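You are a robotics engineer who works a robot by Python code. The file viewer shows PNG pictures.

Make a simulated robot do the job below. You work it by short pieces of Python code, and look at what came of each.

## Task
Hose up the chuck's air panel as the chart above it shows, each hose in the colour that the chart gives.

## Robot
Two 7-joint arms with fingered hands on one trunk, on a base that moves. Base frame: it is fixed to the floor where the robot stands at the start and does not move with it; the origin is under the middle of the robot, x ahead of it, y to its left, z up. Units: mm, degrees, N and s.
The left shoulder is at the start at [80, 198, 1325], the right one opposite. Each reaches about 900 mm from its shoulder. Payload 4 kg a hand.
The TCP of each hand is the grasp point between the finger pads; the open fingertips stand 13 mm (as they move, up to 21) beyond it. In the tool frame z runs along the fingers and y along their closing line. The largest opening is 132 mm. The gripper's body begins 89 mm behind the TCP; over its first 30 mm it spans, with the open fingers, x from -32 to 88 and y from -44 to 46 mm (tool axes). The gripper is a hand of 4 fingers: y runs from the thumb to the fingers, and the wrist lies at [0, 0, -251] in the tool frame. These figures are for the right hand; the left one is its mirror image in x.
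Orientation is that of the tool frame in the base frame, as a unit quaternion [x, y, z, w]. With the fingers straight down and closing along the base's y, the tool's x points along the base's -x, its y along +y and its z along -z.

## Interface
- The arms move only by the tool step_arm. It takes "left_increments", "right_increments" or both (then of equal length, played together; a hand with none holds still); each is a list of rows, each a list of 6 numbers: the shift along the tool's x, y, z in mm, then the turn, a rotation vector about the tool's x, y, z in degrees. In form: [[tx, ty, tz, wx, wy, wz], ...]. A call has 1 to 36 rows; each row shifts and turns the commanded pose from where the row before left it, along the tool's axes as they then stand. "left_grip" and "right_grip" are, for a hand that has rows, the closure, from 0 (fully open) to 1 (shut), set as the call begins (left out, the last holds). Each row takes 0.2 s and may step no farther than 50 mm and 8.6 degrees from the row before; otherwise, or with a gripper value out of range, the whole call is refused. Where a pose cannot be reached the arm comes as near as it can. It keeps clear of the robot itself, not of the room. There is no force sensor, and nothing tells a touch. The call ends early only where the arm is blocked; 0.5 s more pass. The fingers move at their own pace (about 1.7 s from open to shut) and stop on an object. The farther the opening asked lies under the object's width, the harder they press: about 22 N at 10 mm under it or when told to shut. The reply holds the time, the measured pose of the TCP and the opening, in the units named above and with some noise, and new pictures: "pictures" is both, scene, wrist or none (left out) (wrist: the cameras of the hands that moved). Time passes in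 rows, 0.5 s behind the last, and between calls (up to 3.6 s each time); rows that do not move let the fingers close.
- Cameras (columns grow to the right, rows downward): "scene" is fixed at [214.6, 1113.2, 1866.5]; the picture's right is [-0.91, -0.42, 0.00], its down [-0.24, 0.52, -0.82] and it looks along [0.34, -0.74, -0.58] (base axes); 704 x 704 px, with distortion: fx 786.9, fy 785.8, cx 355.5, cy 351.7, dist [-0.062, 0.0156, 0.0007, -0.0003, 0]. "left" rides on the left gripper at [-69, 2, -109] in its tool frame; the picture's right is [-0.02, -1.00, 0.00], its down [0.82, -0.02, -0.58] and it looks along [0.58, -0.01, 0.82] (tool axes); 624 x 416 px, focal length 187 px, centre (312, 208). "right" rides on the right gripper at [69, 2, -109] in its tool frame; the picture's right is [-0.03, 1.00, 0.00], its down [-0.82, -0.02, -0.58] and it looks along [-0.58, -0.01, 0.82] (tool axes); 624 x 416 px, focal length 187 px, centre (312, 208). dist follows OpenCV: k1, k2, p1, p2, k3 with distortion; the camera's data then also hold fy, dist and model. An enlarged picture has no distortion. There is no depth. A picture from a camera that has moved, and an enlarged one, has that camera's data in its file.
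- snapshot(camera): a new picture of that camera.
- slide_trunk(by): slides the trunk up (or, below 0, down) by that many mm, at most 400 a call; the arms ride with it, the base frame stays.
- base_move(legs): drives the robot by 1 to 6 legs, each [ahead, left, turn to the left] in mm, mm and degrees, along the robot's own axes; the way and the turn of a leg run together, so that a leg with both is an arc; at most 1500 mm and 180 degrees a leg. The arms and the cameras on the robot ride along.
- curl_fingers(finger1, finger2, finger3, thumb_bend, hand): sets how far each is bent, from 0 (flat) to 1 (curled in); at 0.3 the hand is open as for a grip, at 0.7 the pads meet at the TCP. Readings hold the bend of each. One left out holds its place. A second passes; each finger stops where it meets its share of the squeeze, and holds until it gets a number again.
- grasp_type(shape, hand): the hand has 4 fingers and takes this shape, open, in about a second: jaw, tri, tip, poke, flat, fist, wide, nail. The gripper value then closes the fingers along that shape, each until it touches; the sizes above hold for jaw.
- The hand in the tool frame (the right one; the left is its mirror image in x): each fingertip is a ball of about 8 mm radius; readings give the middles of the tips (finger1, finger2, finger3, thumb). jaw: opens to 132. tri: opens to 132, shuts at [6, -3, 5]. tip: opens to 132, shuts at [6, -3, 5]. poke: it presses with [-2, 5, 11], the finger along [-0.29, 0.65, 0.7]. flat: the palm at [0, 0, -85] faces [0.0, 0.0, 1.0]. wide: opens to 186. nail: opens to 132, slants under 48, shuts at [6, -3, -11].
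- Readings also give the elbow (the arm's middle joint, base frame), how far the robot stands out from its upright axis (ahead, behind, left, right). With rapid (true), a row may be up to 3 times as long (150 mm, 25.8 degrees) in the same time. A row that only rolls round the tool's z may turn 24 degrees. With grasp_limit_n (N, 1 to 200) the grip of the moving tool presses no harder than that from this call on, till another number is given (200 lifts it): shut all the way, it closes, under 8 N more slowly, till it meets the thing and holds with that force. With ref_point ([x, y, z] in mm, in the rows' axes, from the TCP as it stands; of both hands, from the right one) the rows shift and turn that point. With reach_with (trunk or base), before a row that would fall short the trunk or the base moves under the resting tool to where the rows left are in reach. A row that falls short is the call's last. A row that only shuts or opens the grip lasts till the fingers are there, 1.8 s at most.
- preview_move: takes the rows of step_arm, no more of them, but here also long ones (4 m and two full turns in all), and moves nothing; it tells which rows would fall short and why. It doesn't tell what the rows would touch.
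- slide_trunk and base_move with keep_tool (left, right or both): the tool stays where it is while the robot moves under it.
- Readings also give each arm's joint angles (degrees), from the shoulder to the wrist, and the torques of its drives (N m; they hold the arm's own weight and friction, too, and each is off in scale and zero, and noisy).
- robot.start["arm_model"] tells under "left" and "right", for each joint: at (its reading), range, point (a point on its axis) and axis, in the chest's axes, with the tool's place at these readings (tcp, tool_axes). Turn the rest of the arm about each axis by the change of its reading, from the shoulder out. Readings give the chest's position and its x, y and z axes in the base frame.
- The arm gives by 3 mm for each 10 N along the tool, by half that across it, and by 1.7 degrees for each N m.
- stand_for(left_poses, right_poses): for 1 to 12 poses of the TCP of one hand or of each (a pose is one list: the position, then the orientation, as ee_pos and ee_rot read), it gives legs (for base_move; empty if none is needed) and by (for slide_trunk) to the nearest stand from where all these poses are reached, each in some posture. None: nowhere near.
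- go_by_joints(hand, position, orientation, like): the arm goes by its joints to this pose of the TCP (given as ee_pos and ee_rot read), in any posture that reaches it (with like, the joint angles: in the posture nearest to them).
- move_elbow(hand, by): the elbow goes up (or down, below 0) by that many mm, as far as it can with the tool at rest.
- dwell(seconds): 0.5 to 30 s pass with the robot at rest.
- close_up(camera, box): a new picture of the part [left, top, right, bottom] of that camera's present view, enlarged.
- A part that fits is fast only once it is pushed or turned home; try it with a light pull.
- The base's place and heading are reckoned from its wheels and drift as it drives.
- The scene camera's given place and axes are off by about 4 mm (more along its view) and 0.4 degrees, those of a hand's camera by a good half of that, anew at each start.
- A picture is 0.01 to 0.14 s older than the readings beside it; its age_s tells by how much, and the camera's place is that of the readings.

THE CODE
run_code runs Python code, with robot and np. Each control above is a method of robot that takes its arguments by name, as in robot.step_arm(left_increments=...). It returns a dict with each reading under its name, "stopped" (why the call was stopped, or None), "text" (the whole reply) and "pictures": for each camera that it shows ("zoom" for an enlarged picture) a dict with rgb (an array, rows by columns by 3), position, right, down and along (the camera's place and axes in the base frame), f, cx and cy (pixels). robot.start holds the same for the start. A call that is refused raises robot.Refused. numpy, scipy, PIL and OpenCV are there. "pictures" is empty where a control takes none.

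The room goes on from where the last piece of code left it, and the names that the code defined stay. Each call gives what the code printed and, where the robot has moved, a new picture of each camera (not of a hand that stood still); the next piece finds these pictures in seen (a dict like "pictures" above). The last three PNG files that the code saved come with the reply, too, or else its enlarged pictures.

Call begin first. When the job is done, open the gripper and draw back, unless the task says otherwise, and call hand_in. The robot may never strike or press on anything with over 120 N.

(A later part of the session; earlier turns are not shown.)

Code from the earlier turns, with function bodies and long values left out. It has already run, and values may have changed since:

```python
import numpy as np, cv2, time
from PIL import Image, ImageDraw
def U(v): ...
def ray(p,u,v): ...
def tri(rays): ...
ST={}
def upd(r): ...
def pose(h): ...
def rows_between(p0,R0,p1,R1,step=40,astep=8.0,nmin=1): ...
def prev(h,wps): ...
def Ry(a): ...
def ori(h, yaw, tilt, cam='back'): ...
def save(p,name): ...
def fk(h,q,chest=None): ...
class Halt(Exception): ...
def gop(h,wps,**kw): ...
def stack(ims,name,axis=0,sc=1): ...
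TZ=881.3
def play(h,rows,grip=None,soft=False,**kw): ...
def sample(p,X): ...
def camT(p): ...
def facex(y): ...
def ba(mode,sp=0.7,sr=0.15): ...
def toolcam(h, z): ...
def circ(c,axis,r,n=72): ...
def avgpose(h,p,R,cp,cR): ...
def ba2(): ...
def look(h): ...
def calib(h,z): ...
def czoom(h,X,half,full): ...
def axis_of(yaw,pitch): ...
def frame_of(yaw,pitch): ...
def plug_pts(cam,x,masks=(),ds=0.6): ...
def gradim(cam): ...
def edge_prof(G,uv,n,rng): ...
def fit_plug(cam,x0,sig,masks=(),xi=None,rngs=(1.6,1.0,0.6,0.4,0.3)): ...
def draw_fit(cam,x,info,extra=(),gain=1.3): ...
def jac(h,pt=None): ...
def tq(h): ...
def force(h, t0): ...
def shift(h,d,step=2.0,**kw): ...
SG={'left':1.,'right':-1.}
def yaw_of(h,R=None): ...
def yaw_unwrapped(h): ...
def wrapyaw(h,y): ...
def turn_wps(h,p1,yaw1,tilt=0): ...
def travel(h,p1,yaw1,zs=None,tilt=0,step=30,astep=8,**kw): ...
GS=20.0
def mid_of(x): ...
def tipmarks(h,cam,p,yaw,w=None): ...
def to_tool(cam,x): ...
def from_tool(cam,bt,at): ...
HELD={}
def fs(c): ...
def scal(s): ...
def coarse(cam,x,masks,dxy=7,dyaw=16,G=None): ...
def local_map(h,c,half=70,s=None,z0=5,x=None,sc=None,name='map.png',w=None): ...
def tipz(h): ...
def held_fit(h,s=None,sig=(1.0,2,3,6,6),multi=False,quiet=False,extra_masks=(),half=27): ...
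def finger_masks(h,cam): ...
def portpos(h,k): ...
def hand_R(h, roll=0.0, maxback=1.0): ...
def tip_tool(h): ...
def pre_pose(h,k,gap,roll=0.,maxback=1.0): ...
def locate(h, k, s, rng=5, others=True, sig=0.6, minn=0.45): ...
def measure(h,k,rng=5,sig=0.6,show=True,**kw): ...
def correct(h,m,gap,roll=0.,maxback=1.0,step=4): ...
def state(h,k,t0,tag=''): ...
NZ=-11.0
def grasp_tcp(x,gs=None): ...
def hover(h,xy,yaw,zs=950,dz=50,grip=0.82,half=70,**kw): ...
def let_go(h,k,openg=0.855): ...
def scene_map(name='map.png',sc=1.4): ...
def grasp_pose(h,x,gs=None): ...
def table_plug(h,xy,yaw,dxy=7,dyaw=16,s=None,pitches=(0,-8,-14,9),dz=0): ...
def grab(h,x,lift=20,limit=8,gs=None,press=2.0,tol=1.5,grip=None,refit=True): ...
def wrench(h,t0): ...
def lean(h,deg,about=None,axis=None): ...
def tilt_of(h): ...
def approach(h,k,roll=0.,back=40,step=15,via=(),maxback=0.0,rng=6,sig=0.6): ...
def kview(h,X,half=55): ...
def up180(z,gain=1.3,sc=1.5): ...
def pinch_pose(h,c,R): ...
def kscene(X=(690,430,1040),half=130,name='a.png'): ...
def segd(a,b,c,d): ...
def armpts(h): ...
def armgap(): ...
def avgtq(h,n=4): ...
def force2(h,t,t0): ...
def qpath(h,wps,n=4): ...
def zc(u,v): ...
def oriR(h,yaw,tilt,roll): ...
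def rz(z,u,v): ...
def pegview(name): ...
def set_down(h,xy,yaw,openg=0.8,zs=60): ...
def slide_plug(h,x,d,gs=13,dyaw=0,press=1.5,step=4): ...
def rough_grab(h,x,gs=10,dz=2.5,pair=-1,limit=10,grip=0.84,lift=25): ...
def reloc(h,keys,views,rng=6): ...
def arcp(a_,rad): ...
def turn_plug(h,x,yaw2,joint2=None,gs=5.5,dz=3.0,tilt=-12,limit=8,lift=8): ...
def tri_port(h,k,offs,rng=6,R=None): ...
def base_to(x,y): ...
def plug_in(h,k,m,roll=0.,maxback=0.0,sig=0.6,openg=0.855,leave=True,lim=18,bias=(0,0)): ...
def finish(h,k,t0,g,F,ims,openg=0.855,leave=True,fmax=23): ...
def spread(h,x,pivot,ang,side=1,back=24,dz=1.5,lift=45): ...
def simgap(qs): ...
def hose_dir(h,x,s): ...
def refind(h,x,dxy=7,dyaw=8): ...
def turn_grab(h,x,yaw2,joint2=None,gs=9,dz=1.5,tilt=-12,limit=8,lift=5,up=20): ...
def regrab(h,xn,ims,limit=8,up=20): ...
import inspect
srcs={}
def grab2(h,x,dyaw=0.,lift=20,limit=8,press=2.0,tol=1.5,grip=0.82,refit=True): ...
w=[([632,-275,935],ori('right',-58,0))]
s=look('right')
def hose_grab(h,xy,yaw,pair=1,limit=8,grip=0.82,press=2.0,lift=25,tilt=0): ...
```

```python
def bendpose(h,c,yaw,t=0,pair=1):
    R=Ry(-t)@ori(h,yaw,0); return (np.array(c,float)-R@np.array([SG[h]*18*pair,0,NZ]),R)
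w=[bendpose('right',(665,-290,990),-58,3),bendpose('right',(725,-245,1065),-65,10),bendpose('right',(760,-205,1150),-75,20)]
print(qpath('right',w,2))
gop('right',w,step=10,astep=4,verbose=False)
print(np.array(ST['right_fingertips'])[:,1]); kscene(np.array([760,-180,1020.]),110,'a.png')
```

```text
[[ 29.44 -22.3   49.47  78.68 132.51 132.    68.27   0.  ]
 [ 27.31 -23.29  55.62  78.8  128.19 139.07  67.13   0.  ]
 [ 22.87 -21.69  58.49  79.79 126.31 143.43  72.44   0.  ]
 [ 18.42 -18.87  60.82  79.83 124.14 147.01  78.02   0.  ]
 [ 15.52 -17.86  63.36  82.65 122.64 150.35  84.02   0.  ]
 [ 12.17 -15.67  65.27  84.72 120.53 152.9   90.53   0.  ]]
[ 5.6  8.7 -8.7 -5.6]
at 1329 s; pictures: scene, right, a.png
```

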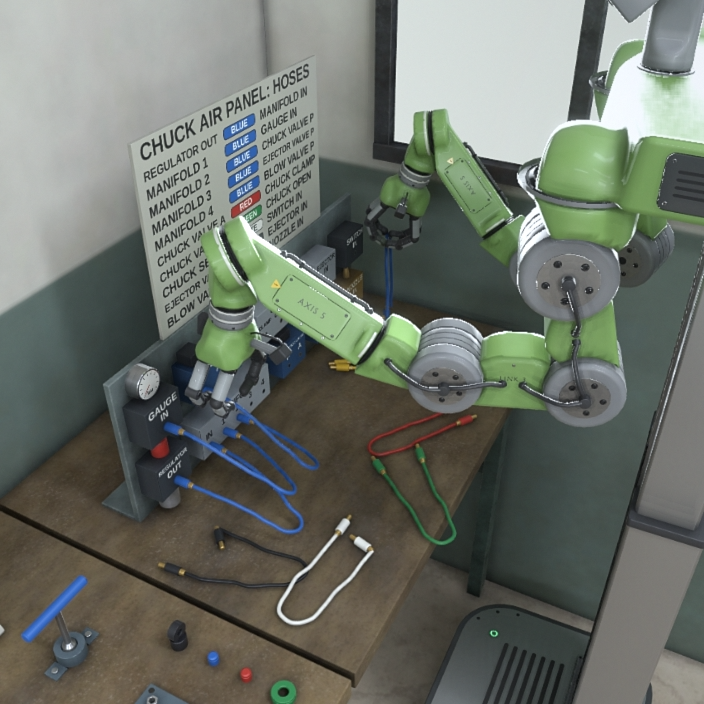

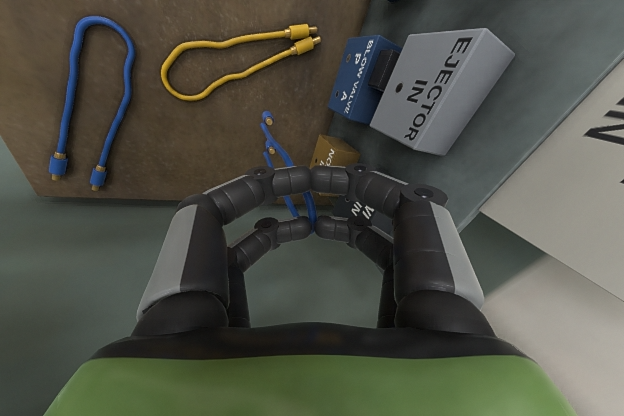

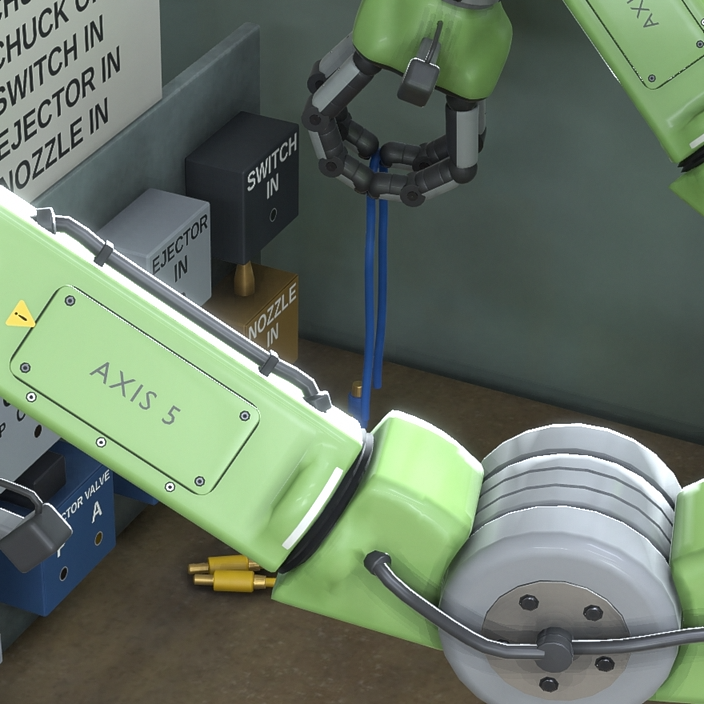

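```python
w=[bendpose('right',(800,0,1150),-75,22),bendpose('right',(822,35,1140),-75,22)]
w2=[bendpose('right',(822,35,1112),-75,22),bendpose('right',(785,25,1085),-75,18),bendpose('right',(700,2,1020),-75,8),bendpose('right',(640,-14,960),-75,0),bendpose('right',(600,-25,900),-75,0)]
q=qpath('right',w+w2,1); print(q)
gop('right',w,step=8,astep=4,verbose=False)
upd(robot.dwell(seconds=4)); print(armgap()[0])
```

```text
[[-19.28  -3.12  55.31  80.39 114.71 145.17 121.61   0.01]
 [-22.8    4.56  48.68  76.38 117.55 139.88 128.88   0.  ]
 [-22.8    3.96  44.19  78.34 121.81 134.11 133.47   0.  ]
 [-22.61  -2.95  46.18  81.49 120.65 137.82 131.34   0.  ]
 [-21.82 -16.76  47.26  87.45 120.64 143.04 128.52   0.  ]
 [-20.86 -23.    42.4   90.13 125.14 141.14 130.26   0.  ]
 [-21.55 -27.22  32.97  94.68 136.06 125.06 141.87   0.01]]
319.1380988762976
at 1344 s; pictures: scene, right
```

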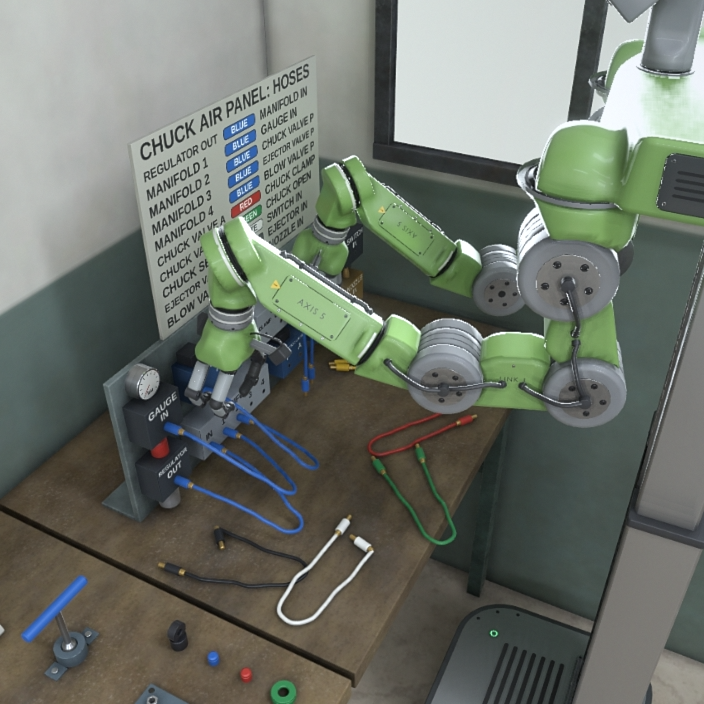

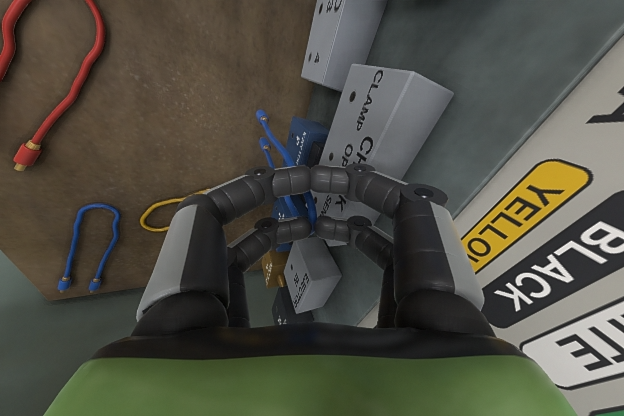

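```python
def along(x,x0=822,y0=35,hd=15): return y0+(x-x0)*np.tan(np.radians(hd))
w2=[bendpose('right',(x_,along(x_),z_),-75,t_) for x_,z_,t_ in [(822,1116,22),(785,1100,15),(755,1072,8),(695,1048,0),(642,1005,-8),(612,958,-6),(596,905,0),(595,890,0)]]
q=qpath('right',w2,1); print(q)
gop('right',w2[:4],step=7,astep=4,verbose=False); kscene(np.array([740,20,950.]),110,'a.png')
gop('right',w2[4:],step=7,astep=4,verbose=False)
s=look('right'); im=local_map('right',(710,0),half=150,s=s,x=None,name='map.png',sc=2.6)
```

```text
[[-22.71   4.41  43.81  79.12 120.83 135.56 132.29   0.  ]
 [-21.92  -1.73  50.76  76.63 116.25 145.26 125.38   0.  ]
 [-20.94  -6.1   54.17  73.41 114.42 150.88 121.2    0.  ]
 [-20.05 -18.99  64.89  70.82 110.55 158.75 114.82   0.01]
 [-18.93 -26.7   65.3   71.17 111.35 160.92 112.83   0.  ]
 [-19.7  -29.26  51.64  84.18 122.88 146.79 125.41   0.01]
 [-21.62 -31.63  39.63  91.79 136.74 123.99 142.59   0.01]
 [-21.64 -30.69  37.34  90.86 138.83 120.43 144.71   0.  ]]
Traceback (most recent call last):
  File "code234", line 6, in <module>
    s=look('right'); im=local_map('right',(710,0),half=150,s=s,x=None,name='map.png',sc=2.6)
                        ~~~~~~~~~^^^^^^^^^^^^^^^^^^^^^^^^^^^^^^^^^^^^^^^^^^^^^^^^^^^^^^^^^^^
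  File "code83", line 4, in local_map
    s=s if s is not None else look(h); X=np.array([c[0],c[1],TZ+z0]); z=czoom(h,X,half*1.1,s); sc=sc or 420/half
                                                                        ~~~~~^^^^^^^^^^^^^^^^
Refused: -284.9082535773341 is not a number from 0 to 624
at 1359 s; pictures: scene, right, a.png
```

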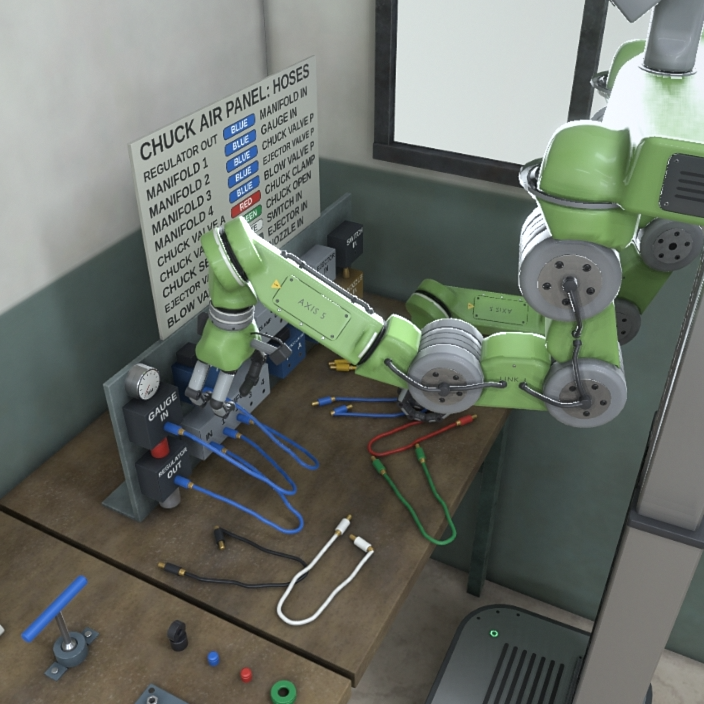

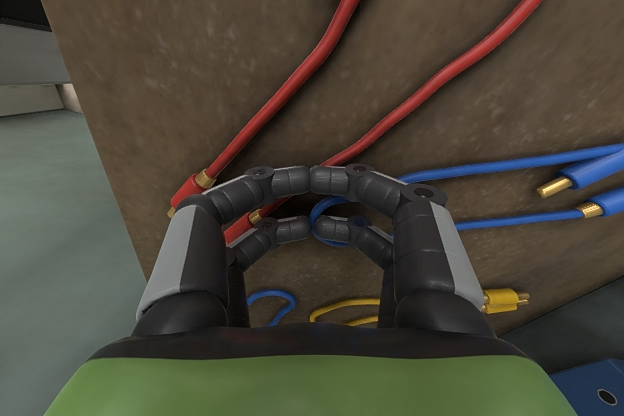

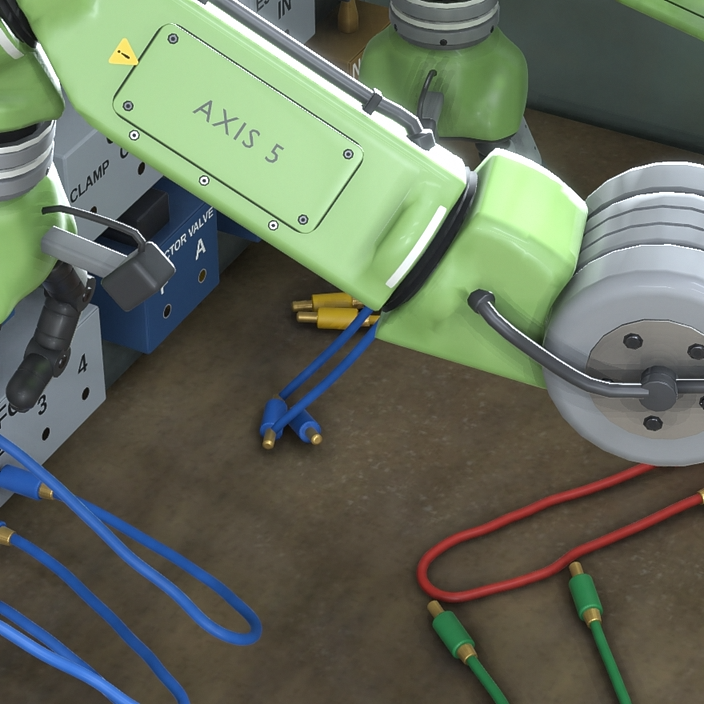

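```python
w3=[bendpose('right',(x_,along(x_),z_),-75,t_) for x_,z_,t_ in [(612,958,-6),(645,1005,-8),(700,1055,0),(760,1110,15),(815,1170,26)]]
gop('right',w3,step=9,astep=4,verbose=False)
upd(robot.dwell(seconds=8))
z1=kscene(np.array([815,35,930.]),60,'a.png'); s=look('right'); z2=czoom('right',np.array([815,35,925.]),70,s); save(z2,'b.png')
```

```text
at 1378 s; pictures: scene, right, a.png, b.png
```

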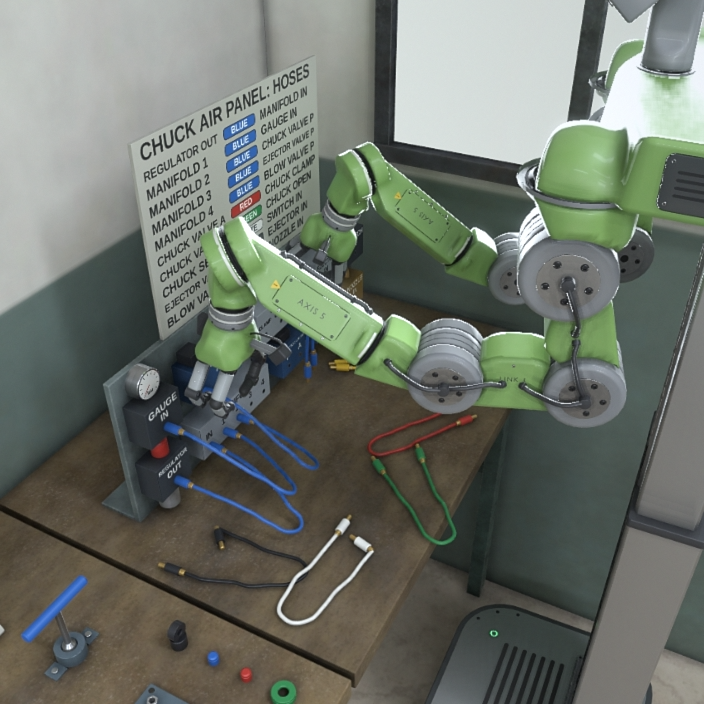

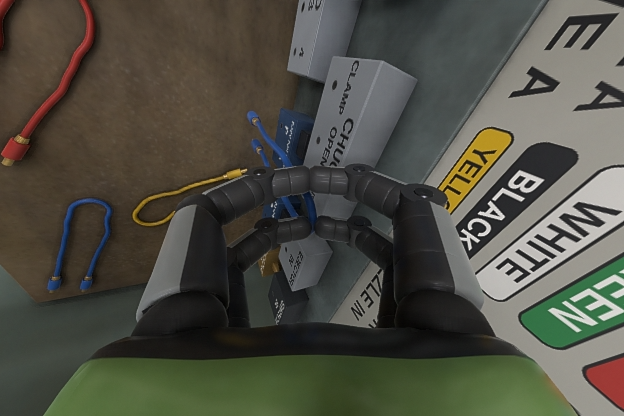

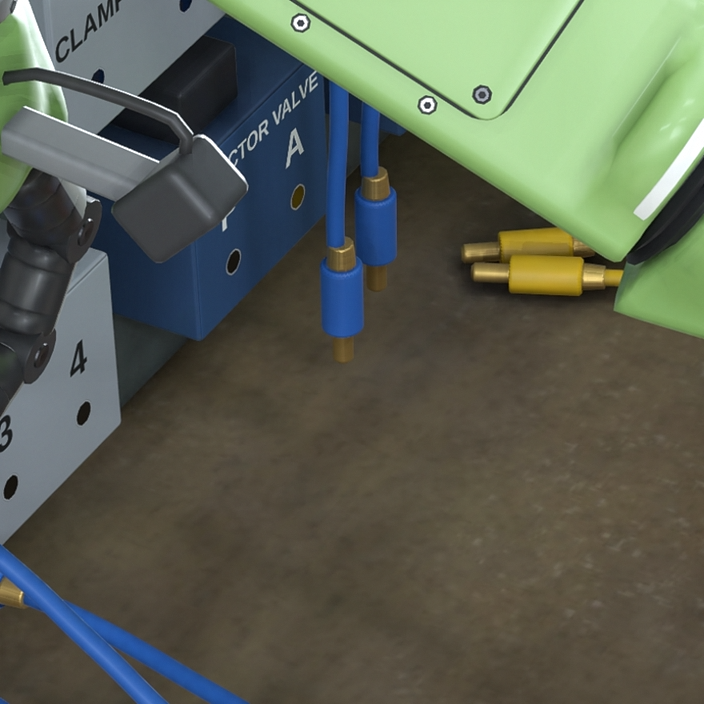

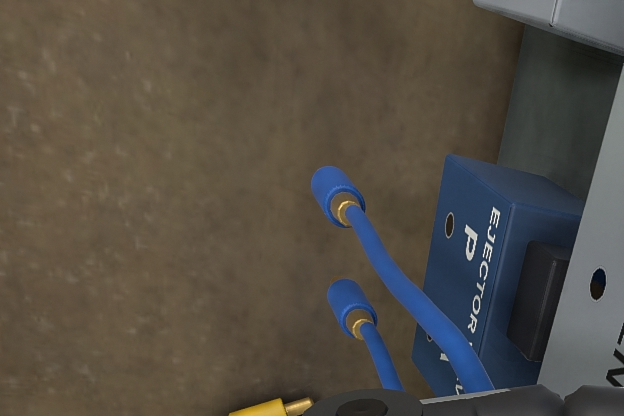

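```python
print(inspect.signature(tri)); print(srcs['tri'][1]); 
c1=scal(z1)
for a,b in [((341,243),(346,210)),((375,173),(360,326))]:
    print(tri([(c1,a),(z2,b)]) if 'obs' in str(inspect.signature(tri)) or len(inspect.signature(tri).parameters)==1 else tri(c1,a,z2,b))
```

```text
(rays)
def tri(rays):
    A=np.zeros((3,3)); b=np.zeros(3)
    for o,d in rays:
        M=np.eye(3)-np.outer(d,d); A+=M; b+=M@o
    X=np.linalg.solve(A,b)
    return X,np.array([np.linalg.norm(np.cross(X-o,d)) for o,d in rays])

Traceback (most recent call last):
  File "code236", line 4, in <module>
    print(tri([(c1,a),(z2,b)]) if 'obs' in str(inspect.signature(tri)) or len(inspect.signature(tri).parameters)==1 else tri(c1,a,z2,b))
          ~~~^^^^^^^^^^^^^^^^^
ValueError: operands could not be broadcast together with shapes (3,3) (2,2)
at 1378 s; pictures: none, as the robot has not moved
```

```python
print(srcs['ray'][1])
for a,b in [((341,243),(346,210)),((375,173),(360,326))]:
    try: print(tri([ray(c1,*a),ray(z2,*b)]))
    except Exception as e: print(tri([ray(c1,a),ray(z2,b)]))
```

```text
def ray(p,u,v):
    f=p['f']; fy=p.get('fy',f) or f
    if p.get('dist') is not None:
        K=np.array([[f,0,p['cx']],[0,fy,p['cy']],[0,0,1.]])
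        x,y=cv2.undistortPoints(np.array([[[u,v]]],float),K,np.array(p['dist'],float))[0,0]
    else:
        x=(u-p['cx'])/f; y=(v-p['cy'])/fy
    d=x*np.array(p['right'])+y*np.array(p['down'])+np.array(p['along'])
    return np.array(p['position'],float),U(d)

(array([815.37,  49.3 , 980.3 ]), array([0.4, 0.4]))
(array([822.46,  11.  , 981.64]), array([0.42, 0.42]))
at 1378 s; pictures: none, as the robot has not moved
```

```python
def bp(x_,z_,t_): return bendpose('right',(x_,along(x_),z_),-75,t_)
gop('right',[bp(828,1132,26)],step=3,astep=4,verbose=False); upd(robot.dwell(seconds=3))
gop('right',[bp(808,1119,24),bp(785,1106,18),bp(760,1082,10),bp(740,1066,6)],step=3,astep=3,verbose=False); kscene(np.array([780,20,930.]),70,'a.png')
```

```text
at 1394 s; pictures: scene, right, a.png
```

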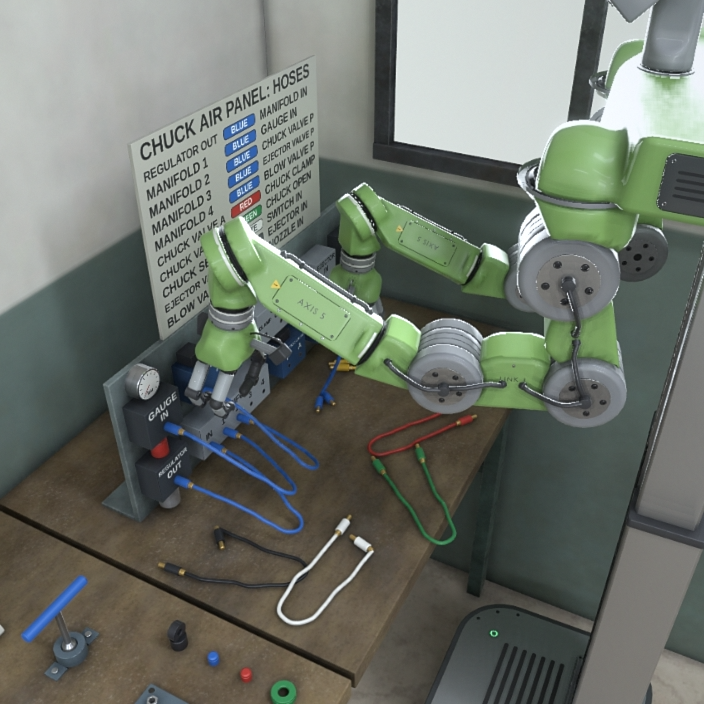

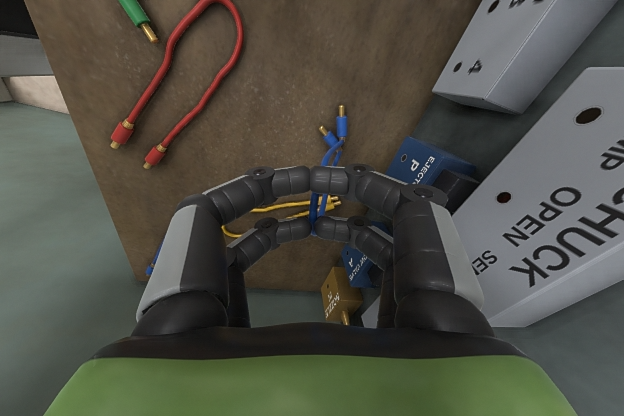

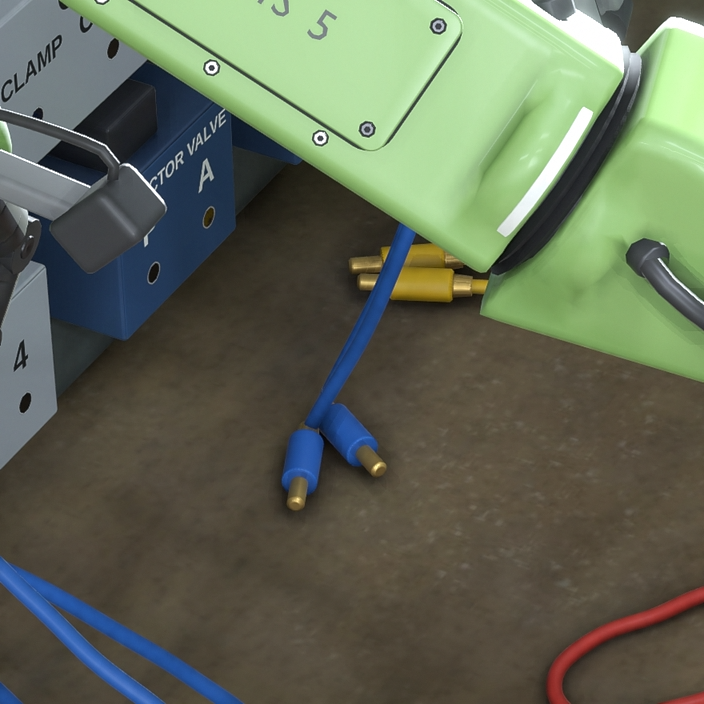

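```python
gop('right',[bp(690,1040,0),bp(642,1000,-8),bp(612,955,-6),bp(598,905,0),bp(597,891,0)],step=7,astep=4,verbose=False)
s=scene_map('map.png')
```

```text
at 1402 s; pictures: scene, right, map.png
```

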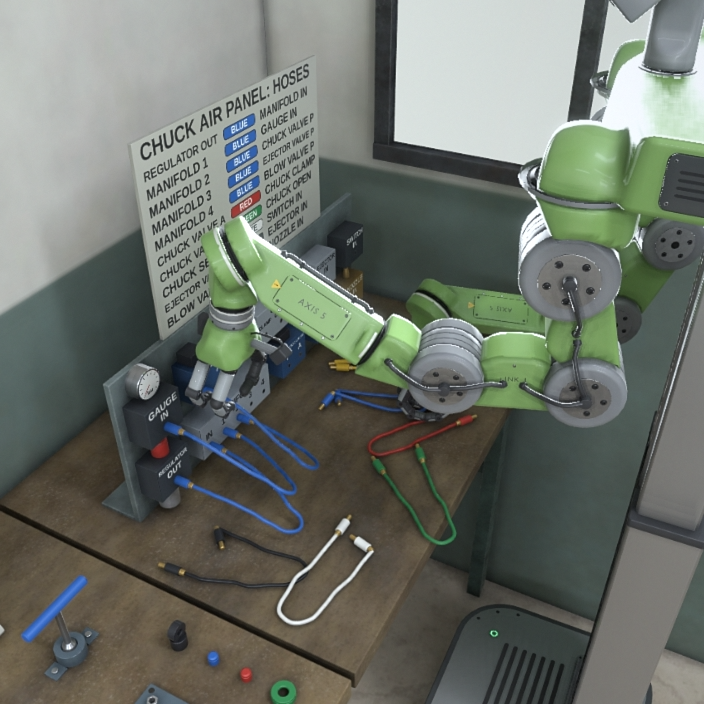

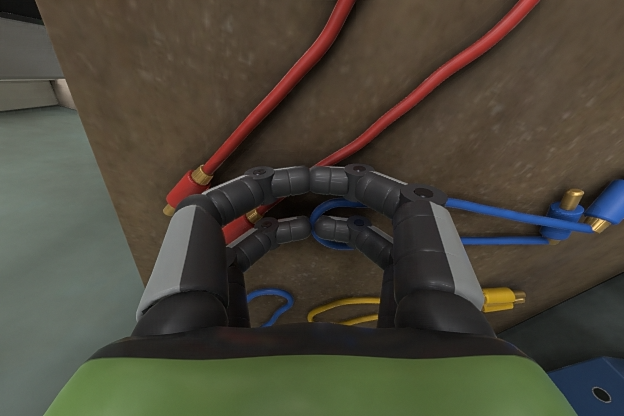

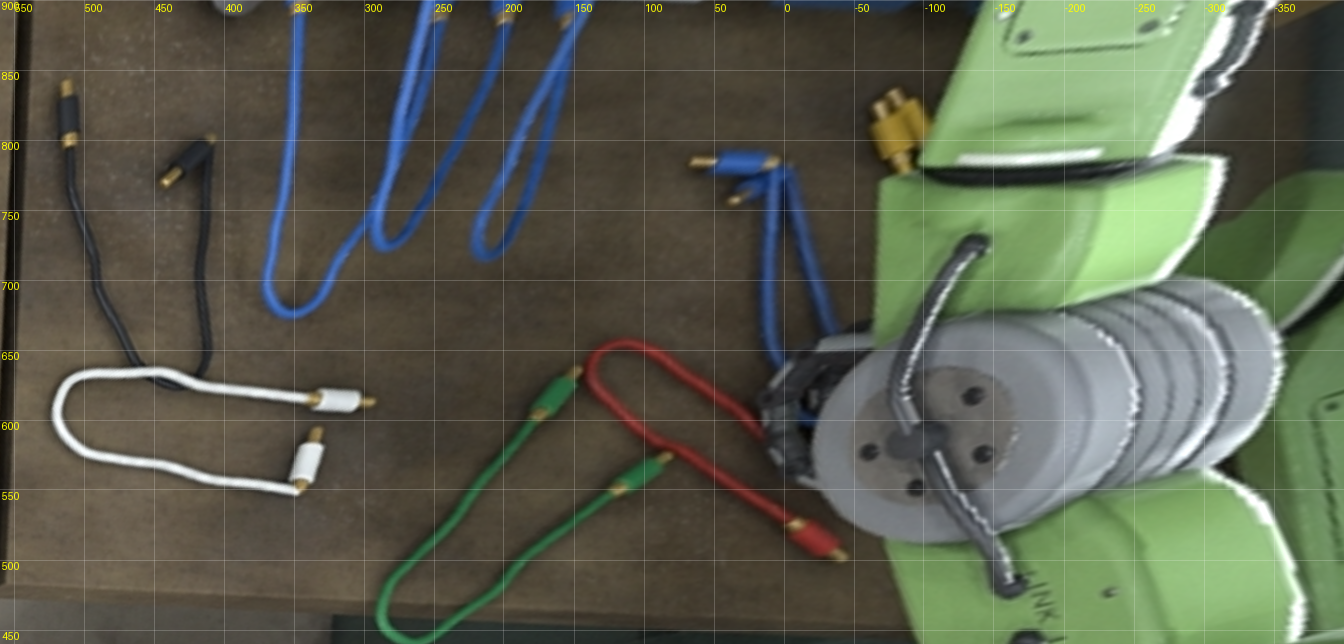

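```python
print(srcs['ik'][1]); print(srcs['fk'][1]); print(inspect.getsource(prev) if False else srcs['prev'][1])
for psi in (60,90,105,120,140,160):
    w=[([700,200,1120],ori('left',psi/2,0)),([680,100,1080],ori('left',psi,-30)),([700,0,1040],ori('left',psi,-60)),([730,-80,1010],ori('left',psi,-90))]
    print(psi); print(qpath('left',w,2)[1::2].round(0))
```

```text
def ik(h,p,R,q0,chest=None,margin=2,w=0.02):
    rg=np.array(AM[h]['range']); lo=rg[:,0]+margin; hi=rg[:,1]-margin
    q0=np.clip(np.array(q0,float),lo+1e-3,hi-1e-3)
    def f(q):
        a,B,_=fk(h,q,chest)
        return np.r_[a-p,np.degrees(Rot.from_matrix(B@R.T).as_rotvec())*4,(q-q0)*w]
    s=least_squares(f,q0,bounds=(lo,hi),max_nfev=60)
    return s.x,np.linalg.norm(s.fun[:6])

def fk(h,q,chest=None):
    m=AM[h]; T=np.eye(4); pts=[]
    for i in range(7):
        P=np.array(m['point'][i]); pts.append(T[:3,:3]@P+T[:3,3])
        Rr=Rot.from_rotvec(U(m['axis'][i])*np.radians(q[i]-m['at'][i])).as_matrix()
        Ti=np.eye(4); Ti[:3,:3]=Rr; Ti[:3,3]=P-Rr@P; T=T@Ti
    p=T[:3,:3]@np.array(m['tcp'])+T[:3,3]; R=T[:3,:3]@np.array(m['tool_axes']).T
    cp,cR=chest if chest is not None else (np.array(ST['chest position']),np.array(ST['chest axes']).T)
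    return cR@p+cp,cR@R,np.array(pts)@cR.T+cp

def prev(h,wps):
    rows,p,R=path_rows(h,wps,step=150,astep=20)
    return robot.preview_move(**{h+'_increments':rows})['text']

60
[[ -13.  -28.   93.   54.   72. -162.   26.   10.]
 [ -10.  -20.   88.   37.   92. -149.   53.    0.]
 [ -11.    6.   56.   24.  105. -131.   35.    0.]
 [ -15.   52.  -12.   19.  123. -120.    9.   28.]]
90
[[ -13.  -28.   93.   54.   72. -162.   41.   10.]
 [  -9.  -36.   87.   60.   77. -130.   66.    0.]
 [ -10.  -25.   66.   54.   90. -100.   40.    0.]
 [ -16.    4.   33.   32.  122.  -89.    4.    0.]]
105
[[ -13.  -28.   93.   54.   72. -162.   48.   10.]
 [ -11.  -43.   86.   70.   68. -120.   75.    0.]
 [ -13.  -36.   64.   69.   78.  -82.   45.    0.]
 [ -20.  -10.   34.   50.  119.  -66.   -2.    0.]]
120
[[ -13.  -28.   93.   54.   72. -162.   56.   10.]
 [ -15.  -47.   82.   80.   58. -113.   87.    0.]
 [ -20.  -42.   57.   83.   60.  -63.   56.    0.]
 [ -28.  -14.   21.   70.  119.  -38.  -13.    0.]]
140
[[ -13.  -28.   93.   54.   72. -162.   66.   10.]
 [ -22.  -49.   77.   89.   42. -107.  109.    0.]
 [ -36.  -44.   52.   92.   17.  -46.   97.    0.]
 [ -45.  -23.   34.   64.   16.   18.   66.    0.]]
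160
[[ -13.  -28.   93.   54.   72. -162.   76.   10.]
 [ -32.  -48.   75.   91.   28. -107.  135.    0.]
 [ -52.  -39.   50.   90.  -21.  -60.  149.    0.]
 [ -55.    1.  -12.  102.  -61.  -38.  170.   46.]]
at 1402 s; pictures: none, as the robot has not moved
```

```python
wr=[bp(612,958,-6),bp(645,1005,-8),bp(700,1055,0),bp(760,1110,15),bendpose('right',(785,-20,1180),-75,26),bendpose('right',(785,-120,1240),-75,34)]
qr=qpath('right',wr,1); print(qr[-3:].round(0)); print(fk('right',qr[-1,:7])[2].round(0))
for psi in (90,100,110):
    w=[([765,250,1140],ori('left',psi/2,0)),([760,130,1110],ori('left',psi,-25)),([765,40,1080],ori('left',psi,-60)),([770,-50,1055],ori('left',psi,-90)),([785,-110,1055],ori('left',psi,-90))]
    q=qpath('left',w,2); print(psi); print(q[1::2].round(0)); print(fk('left',q[-1,:7])[2].round(0))
```

```text
[[-22. -16.  72.  66. 121. 139. 131.   0.]
 [-18. -18.  76.  73. 121. 136. 127.   0.]
 [ -2. -23.  82.  82. 128. 136. 115.   0.]]
[[ 329. -108. 1534.]
 [ 329. -108. 1434.]
 [ 263. -109. 1279.]
 [ 426. -106. 1223.]
 [ 515. -105. 1276.]
 [ 647. -103. 1437.]
 [ 686. -103. 1379.]]
90
[[  -4.   -9.   93.   33.   70. -159.   30.    0.]
 [  -6.  -15.   93.   32.   74. -132.   63.    0.]
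 [  -3.  -14.   75.   33.   94. -107.   39.    0.]
 [ -10.    5.   45.   22.  122.  -95.   10.    0.]
 [ -17.   16.   35.   18.  122.  -87.    4.    0.]]
[[ 334.  287. 1534.]
 [ 335.  287. 1434.]
 [ 379.  273. 1273.]
 [ 525.  225. 1196.]
 [ 600.  201. 1128.]
 [ 785.  141. 1055.]
 [ 785.   71. 1055.]]
100
[[  -4.   -9.   93.   33.   70. -159.   35.    0.]
 [  -7.  -20.   93.   39.   70. -128.   70.    0.]
 [  -4.  -24.   76.   45.   87.  -97.   43.    0.]
 [ -12.   -8.   48.   35.  119.  -80.    8.    0.]
 [ -19.    2.   42.   30.  119.  -72.    2.    0.]]
[[ 334.  287. 1534.]
 [ 335.  287. 1434.]
 [ 340.  285. 1266.]
 [ 475.  236. 1171.]
 [ 554.  207. 1110.]
 [ 741.  137. 1055.]
 [ 754.   69. 1055.]]
110
[[  -4.   -9.   93.   33.   70. -159.   40.    0.]
 [  -8.  -25.   93.   45.   66. -124.   78.    0.]
 [  -6.  -32.   74.   57.   79.  -86.   47.    0.]
 [ -15.  -16.   46.   49.  115.  -64.    4.    0.]
 [ -23.   -7.   42.   44.  115.  -55.   -1.    0.]]
[[ 334.  287. 1534.]
 [ 335.  287. 1434.]
 [ 317.  295. 1267.]
 [ 432.  244. 1151.]
 [ 513.  208. 1096.]
 [ 699.  126. 1055.]
 [ 723.   60. 1055.]]
at 1402 s; pictures: none, as the robot has not moved
```

```python
gop('right',wr,step=9,astep=4,verbose=False)
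print(np.array(ST['right_fingertips'])[:,1])
psi=100
w=[([765,250,1140],ori('left',psi/2,0)),([760,150,1115],ori('left',psi,-25)),([762,70,1090],ori('left',psi,-60))]
print(prev('left',w)[:100]); gop('left',w,step=15,astep=6,verbose=False,grip=0.8); print(armgap()[0])
kscene(np.array([760,30,1080.]),150,'a.png')
```

```text
[ 3.6  9.  -8.7 -6. ]
every row is in reach
left fingertips at the last pose, as now bent (base frame): [[783.0, 74.0, 111
222.18069575479723
at 1421 s; pictures: scene, right, left, a.png
```

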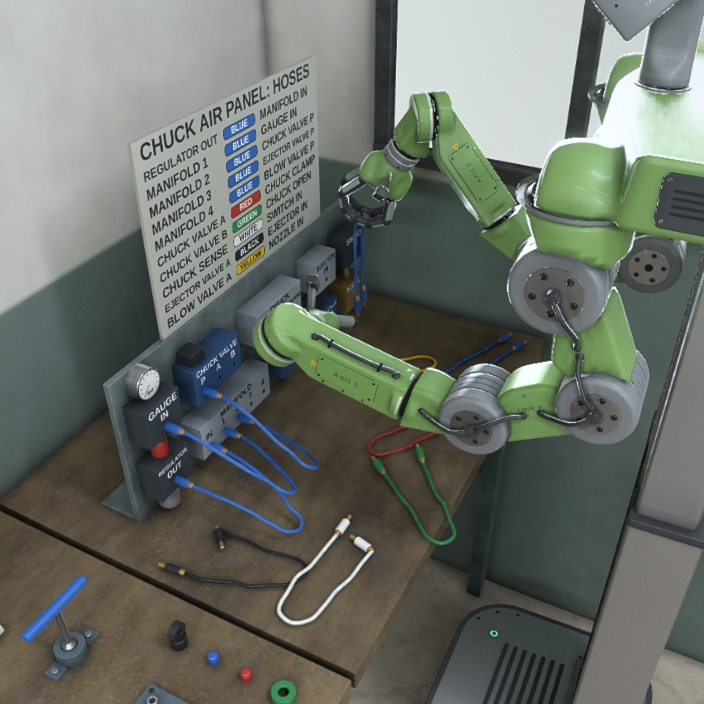

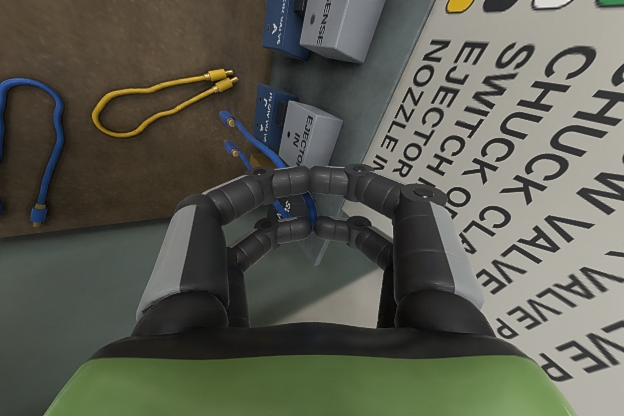

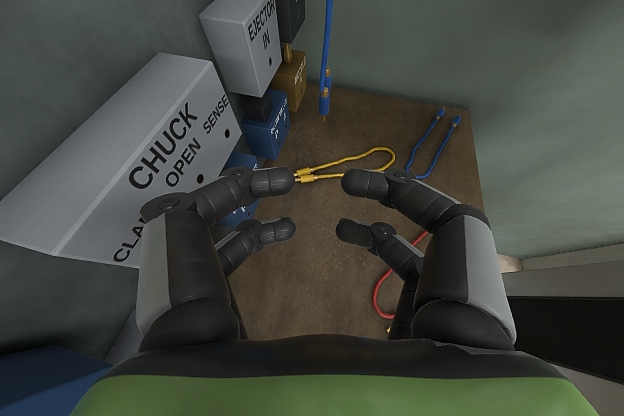

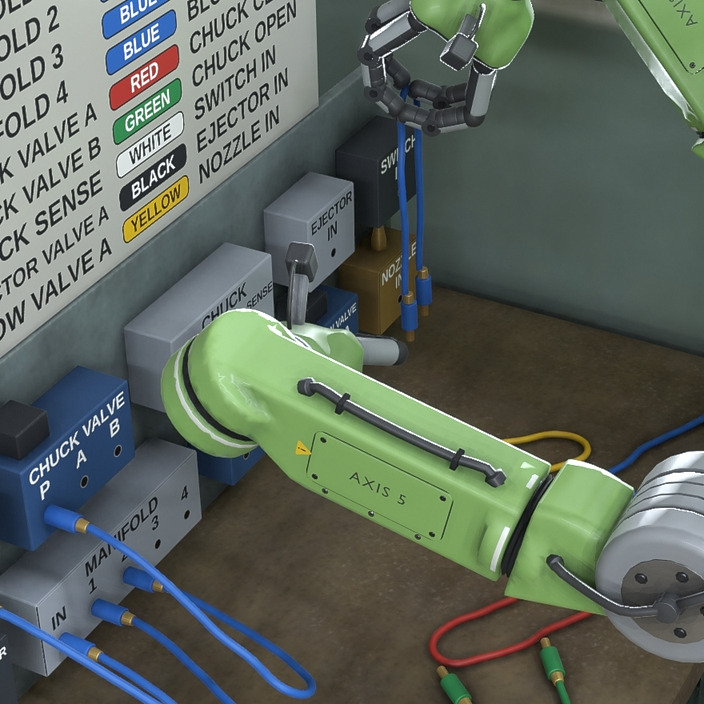

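```python
open('/workdir/runs/start0/lib21.py','w').write('''
P0=np.array([700.,0,1000])
def virt(h,s):
    Q=ori(h,0,0)@s['R'].T; t=dict(s)
    t['position']=Q@(s['position']-s['p'])+P0
    for k in ('right','down','along'): t[k]=Q@np.array(s[k])
    t['p']=P0.copy(); t['R']=ori(h,0,0); t['Q']=Q; t['p_real']=s['p']; t['R_real']=s['R']; return t
def to_v(sv,X): return sv['Q']@(np.array(X,float)-sv['p_real'])+P0
def from_v(sv,X): return sv['Q'].T@(np.array(X[:3],float)-P0)+sv['p_real']
def air_fit(h,B,dxy=6,dzs=(0,-6,6,-12,12),s=None,a=(0,0,-1.),quiet=False):
    # B: guess of the shoulder of a hanging plug, base frame
    s=s if s is not None else look(h); sv=virt(h,s); av=sv['Q']@np.array(a); Bv=to_v(sv,B)
    x0=np.r_[Bv,np.degrees(np.arctan2(av[1],av[0])),np.degrees(np.arcsin(av[2]))]
    z=czoom(h,Bv-10*av,30+dxy*.7,sv); m=finger_masks(h,z); G=gradim(z); best=None; d=U(Bv-sv['position']); d=d/abs(d[2])
    for dz in dzs:
        x=x0.copy(); x[:3]+=d*dz
        if dxy>0: x=coarse(z,x,m,dxy,2,G)
        x[3:]=x0[3:]
        x,info=fit_plug(z,x,[5,5,5,2.0,1.5],m)
        if best is None or info['good']>best[1]['good']: best=(x,info)
        if best[1]['good']>0.72: break
    x,info=best; B2=from_v(sv,x); a2=sv['Q'].T@axis_of(x[3],x[4])
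    if not quiet: print('hanging',B2.round(1),'tool',to_tool(z,x)[0].round(1),'ang',x[3:].round(1),'good',info['good'],'sd',info['sd'][:3].round(2))
    return B2,a2,info,draw_fit(z,x,info)
def air_pose(h,B,R,gap=0):
    return np.array(B)-R@np.array([SG[h]*(18+GS),0,NZ+gap])
''')
exec(open('/workdir/runs/start0/lib21.py').read())
gop('right',[bendpose('right',(770,-120,1240),-78,34)],step=2,astep=1,verbose=False)
Rl=ori('left',100,-90); B=np.array([767,-101,1240-223.5])
gop('left',[(air_pose('left',B,Rl,60),Rl)],step=12,astep=6,verbose=False)
upd(robot.dwell(seconds=2)); print(armgap()[0],pose('left')[0])
B,a,info,im=air_fit('left',B,dxy=12); save(im,'fit.png')
kscene(np.array([760,-50,1080.]),120,'a.png')
```

```text
182.99635610144227 [ 758.7  -52.4 1055.4]
hanging [ 771.8 -104.  1016.9] tool [38.4  5.6 52.5] ang [-0.1  0.1] good 0.69 sd [0.46 0.04 0.65]
at 1432 s; pictures: scene, right, left, fit.png, a.png
```

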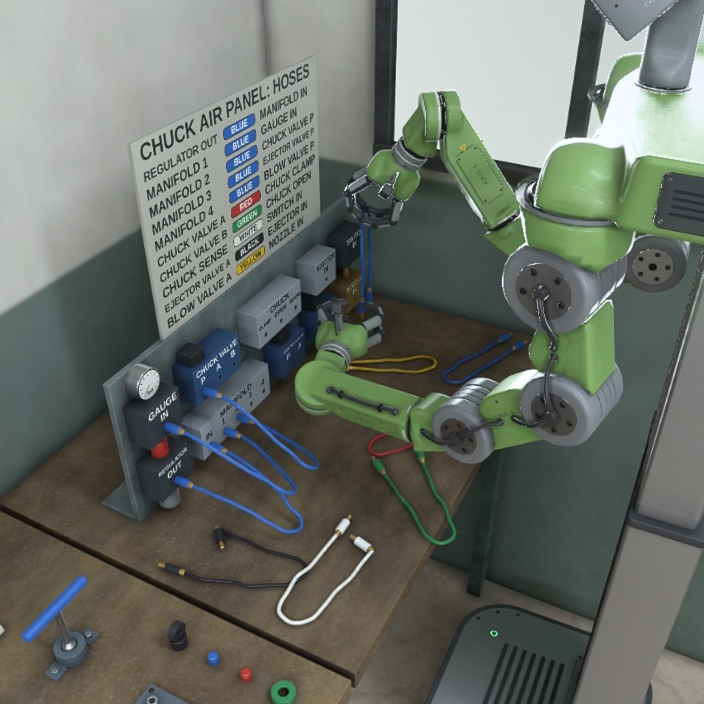

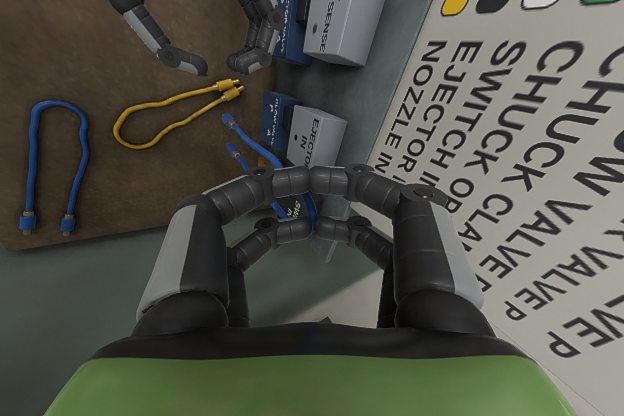

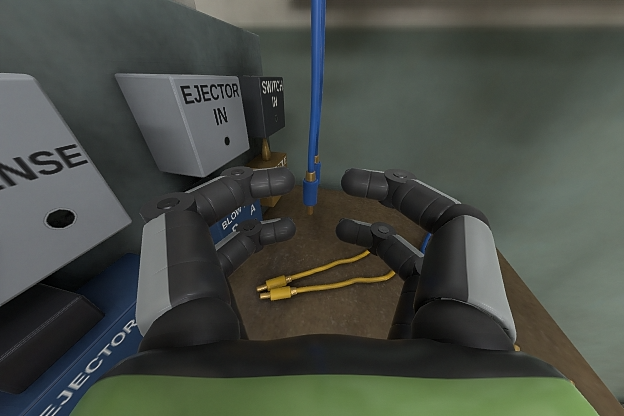

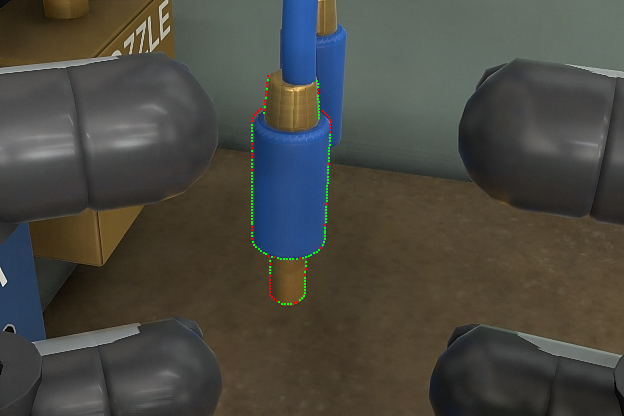

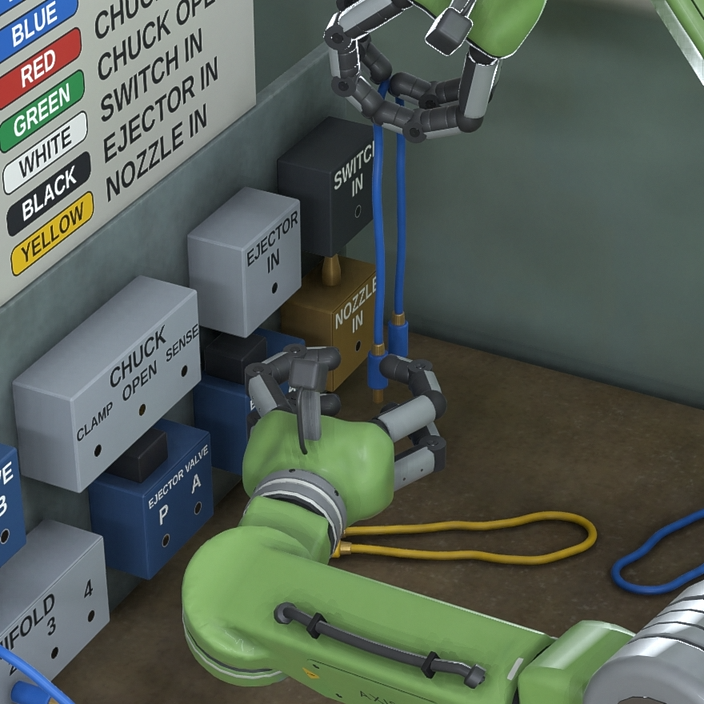

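```python
gop('left',[(air_pose('left',B,Rl,16),Rl)],step=6,astep=6,verbose=False)
for i in range(7):
    B1,a,info,im=air_fit('left',B,dxy=5); upd(robot.dwell(seconds=0.5+0.1*(i%3)))
save(im,'fit.png')
```

```text
hanging [ 772.6 -103.5 1016.6] tool [37.3  1.3  6.4] ang [ 0.1 -0.2] good 0.72 sd [0.43 0.04 0.41]
hanging [ 772.2 -104.5 1015.2] tool [38.4  0.6  7.5] ang [ 0.2 -1.3] good 0.66 sd [0.39 0.05 0.39]
hanging [ 772.  -103.7 1015.8] tool [37.9  0.5  6.7] ang [ 0.1 -0.3] good 0.66 sd [0.44 0.04 0.43]
hanging [ 772.3 -104.2 1015.4] tool [38.2  0.7  7.1] ang [ 0.2 -0.4] good 0.69 sd [0.44 0.04 0.43]
hanging [ 772.  -103.8 1016. ] tool [37.7  0.6  6.7] ang [ 0.1 -0.2] good 0.66 sd [0.46 0.05 0.45]
hanging [ 771.9 -103.6 1016.1] tool [37.6  0.6  6.5] ang [ 0.1 -0.2] good 0.64 sd [0.45 0.05 0.44]
hanging [ 771.9 -104.1 1015.7] tool [38.1  0.5  6.9] ang [ 0.2 -0.2] good 0.68 sd [0.46 0.05 0.45]
at 1439 s; pictures: scene, left, fit.png
```

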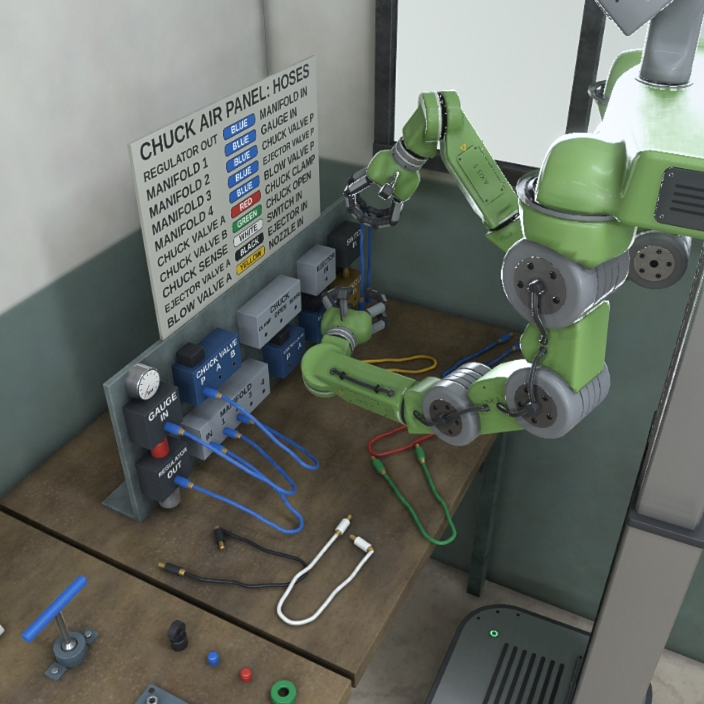

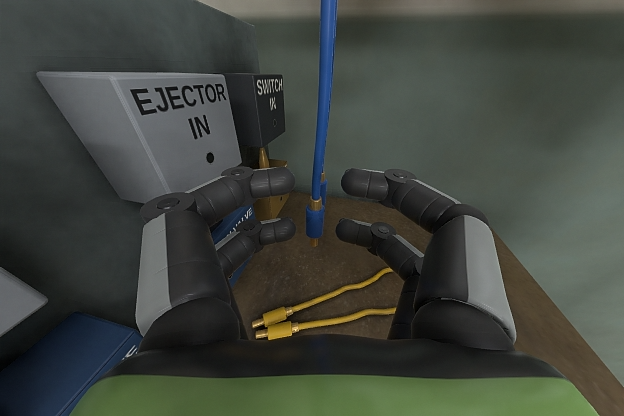

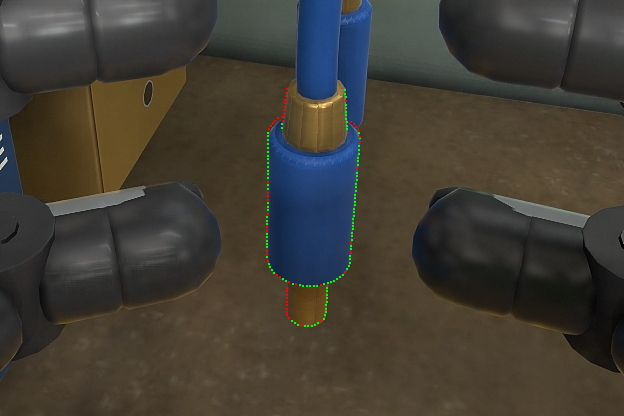

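```python
open('/workdir/runs/start0/lib22.py','w').write('''
def air_grab(h,B,limit=8,zt=-11.3,n=2):
    ims=[]; tgt=np.array([SG[h]*(18+GS),0.5*SG[h],zt])
    for it in range(n+1):
        s=look(h); d=s['R'].T@(B-s['p'])-tgt
        if it>0 and abs(d[2])<0.8 and abs(d[1])<1.5 and abs(d[0])<1.5: break
        if it==n: print('residual',d); break
        shift(h,s['R']@d,step=4); upd(robot.dwell(seconds=0.5))
        Bs=[]
        for k in range(2):
            B2,a,info,im=air_fit(h,B,dxy=3,dzs=(0,-3,3)); 
            if info['good']>0.5: Bs.append(B2)
        if not Bs: save(im,'fit.png'); raise Halt('lost in air')
        B=np.mean(Bs,0)
    ims.append(im); s=look(h); HELD[h]=(s['R'].T@(B-s['p']),s['R'].T@a)
    play(h,[[0]*6]*6,grip=1.0,grasp_limit_n=limit)
    x,info,z=vheld(h); ims.append(draw_fit(z,x,info)); stack(ims,'fit.png',1)
    if info['good']<0.5: raise Halt('held fit poor')
def vheld(h):
    return held_fit(h,virt(h,look(h)))
''')
exec(open('/workdir/runs/start0/lib22.py').read())
air_grab('left',np.array([772.1,-103.9,1015.8]))
```

```text
hanging [ 772.4 -105.4 1016.6] tool [ 37.2   1.  -10.5] ang [ 0.  -0.3] good 0.73 sd [0.44 0.04 0.36]
hanging [ 772.4 -105.6 1016.3] tool [ 37.4   1.  -10.2] ang [ 0.1 -0.8] good 0.71 sd [0.42 0.04 0.35]
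hanging [ 772.5 -105.4 1015.6] tool [ 38.3  -0.  -11.6] ang [ 0.1 -0.1] good 0.67 sd [0.47 0.05 0.37]
hanging [ 772.6 -106.  1015. ] tool [ 38.8  -0.1 -11.1] ang [ 0.2 -1.6] good 0.68 sd [0.37 0.05 0.3 ]
held: shoulder [ 38.35   0.05 -13.64] yaw -1.1 pitch 3.8 good 0.72 tips [  7.8  11.4 -13.  -10.8]
at 1445 s; pictures: scene, left, fit.png
```

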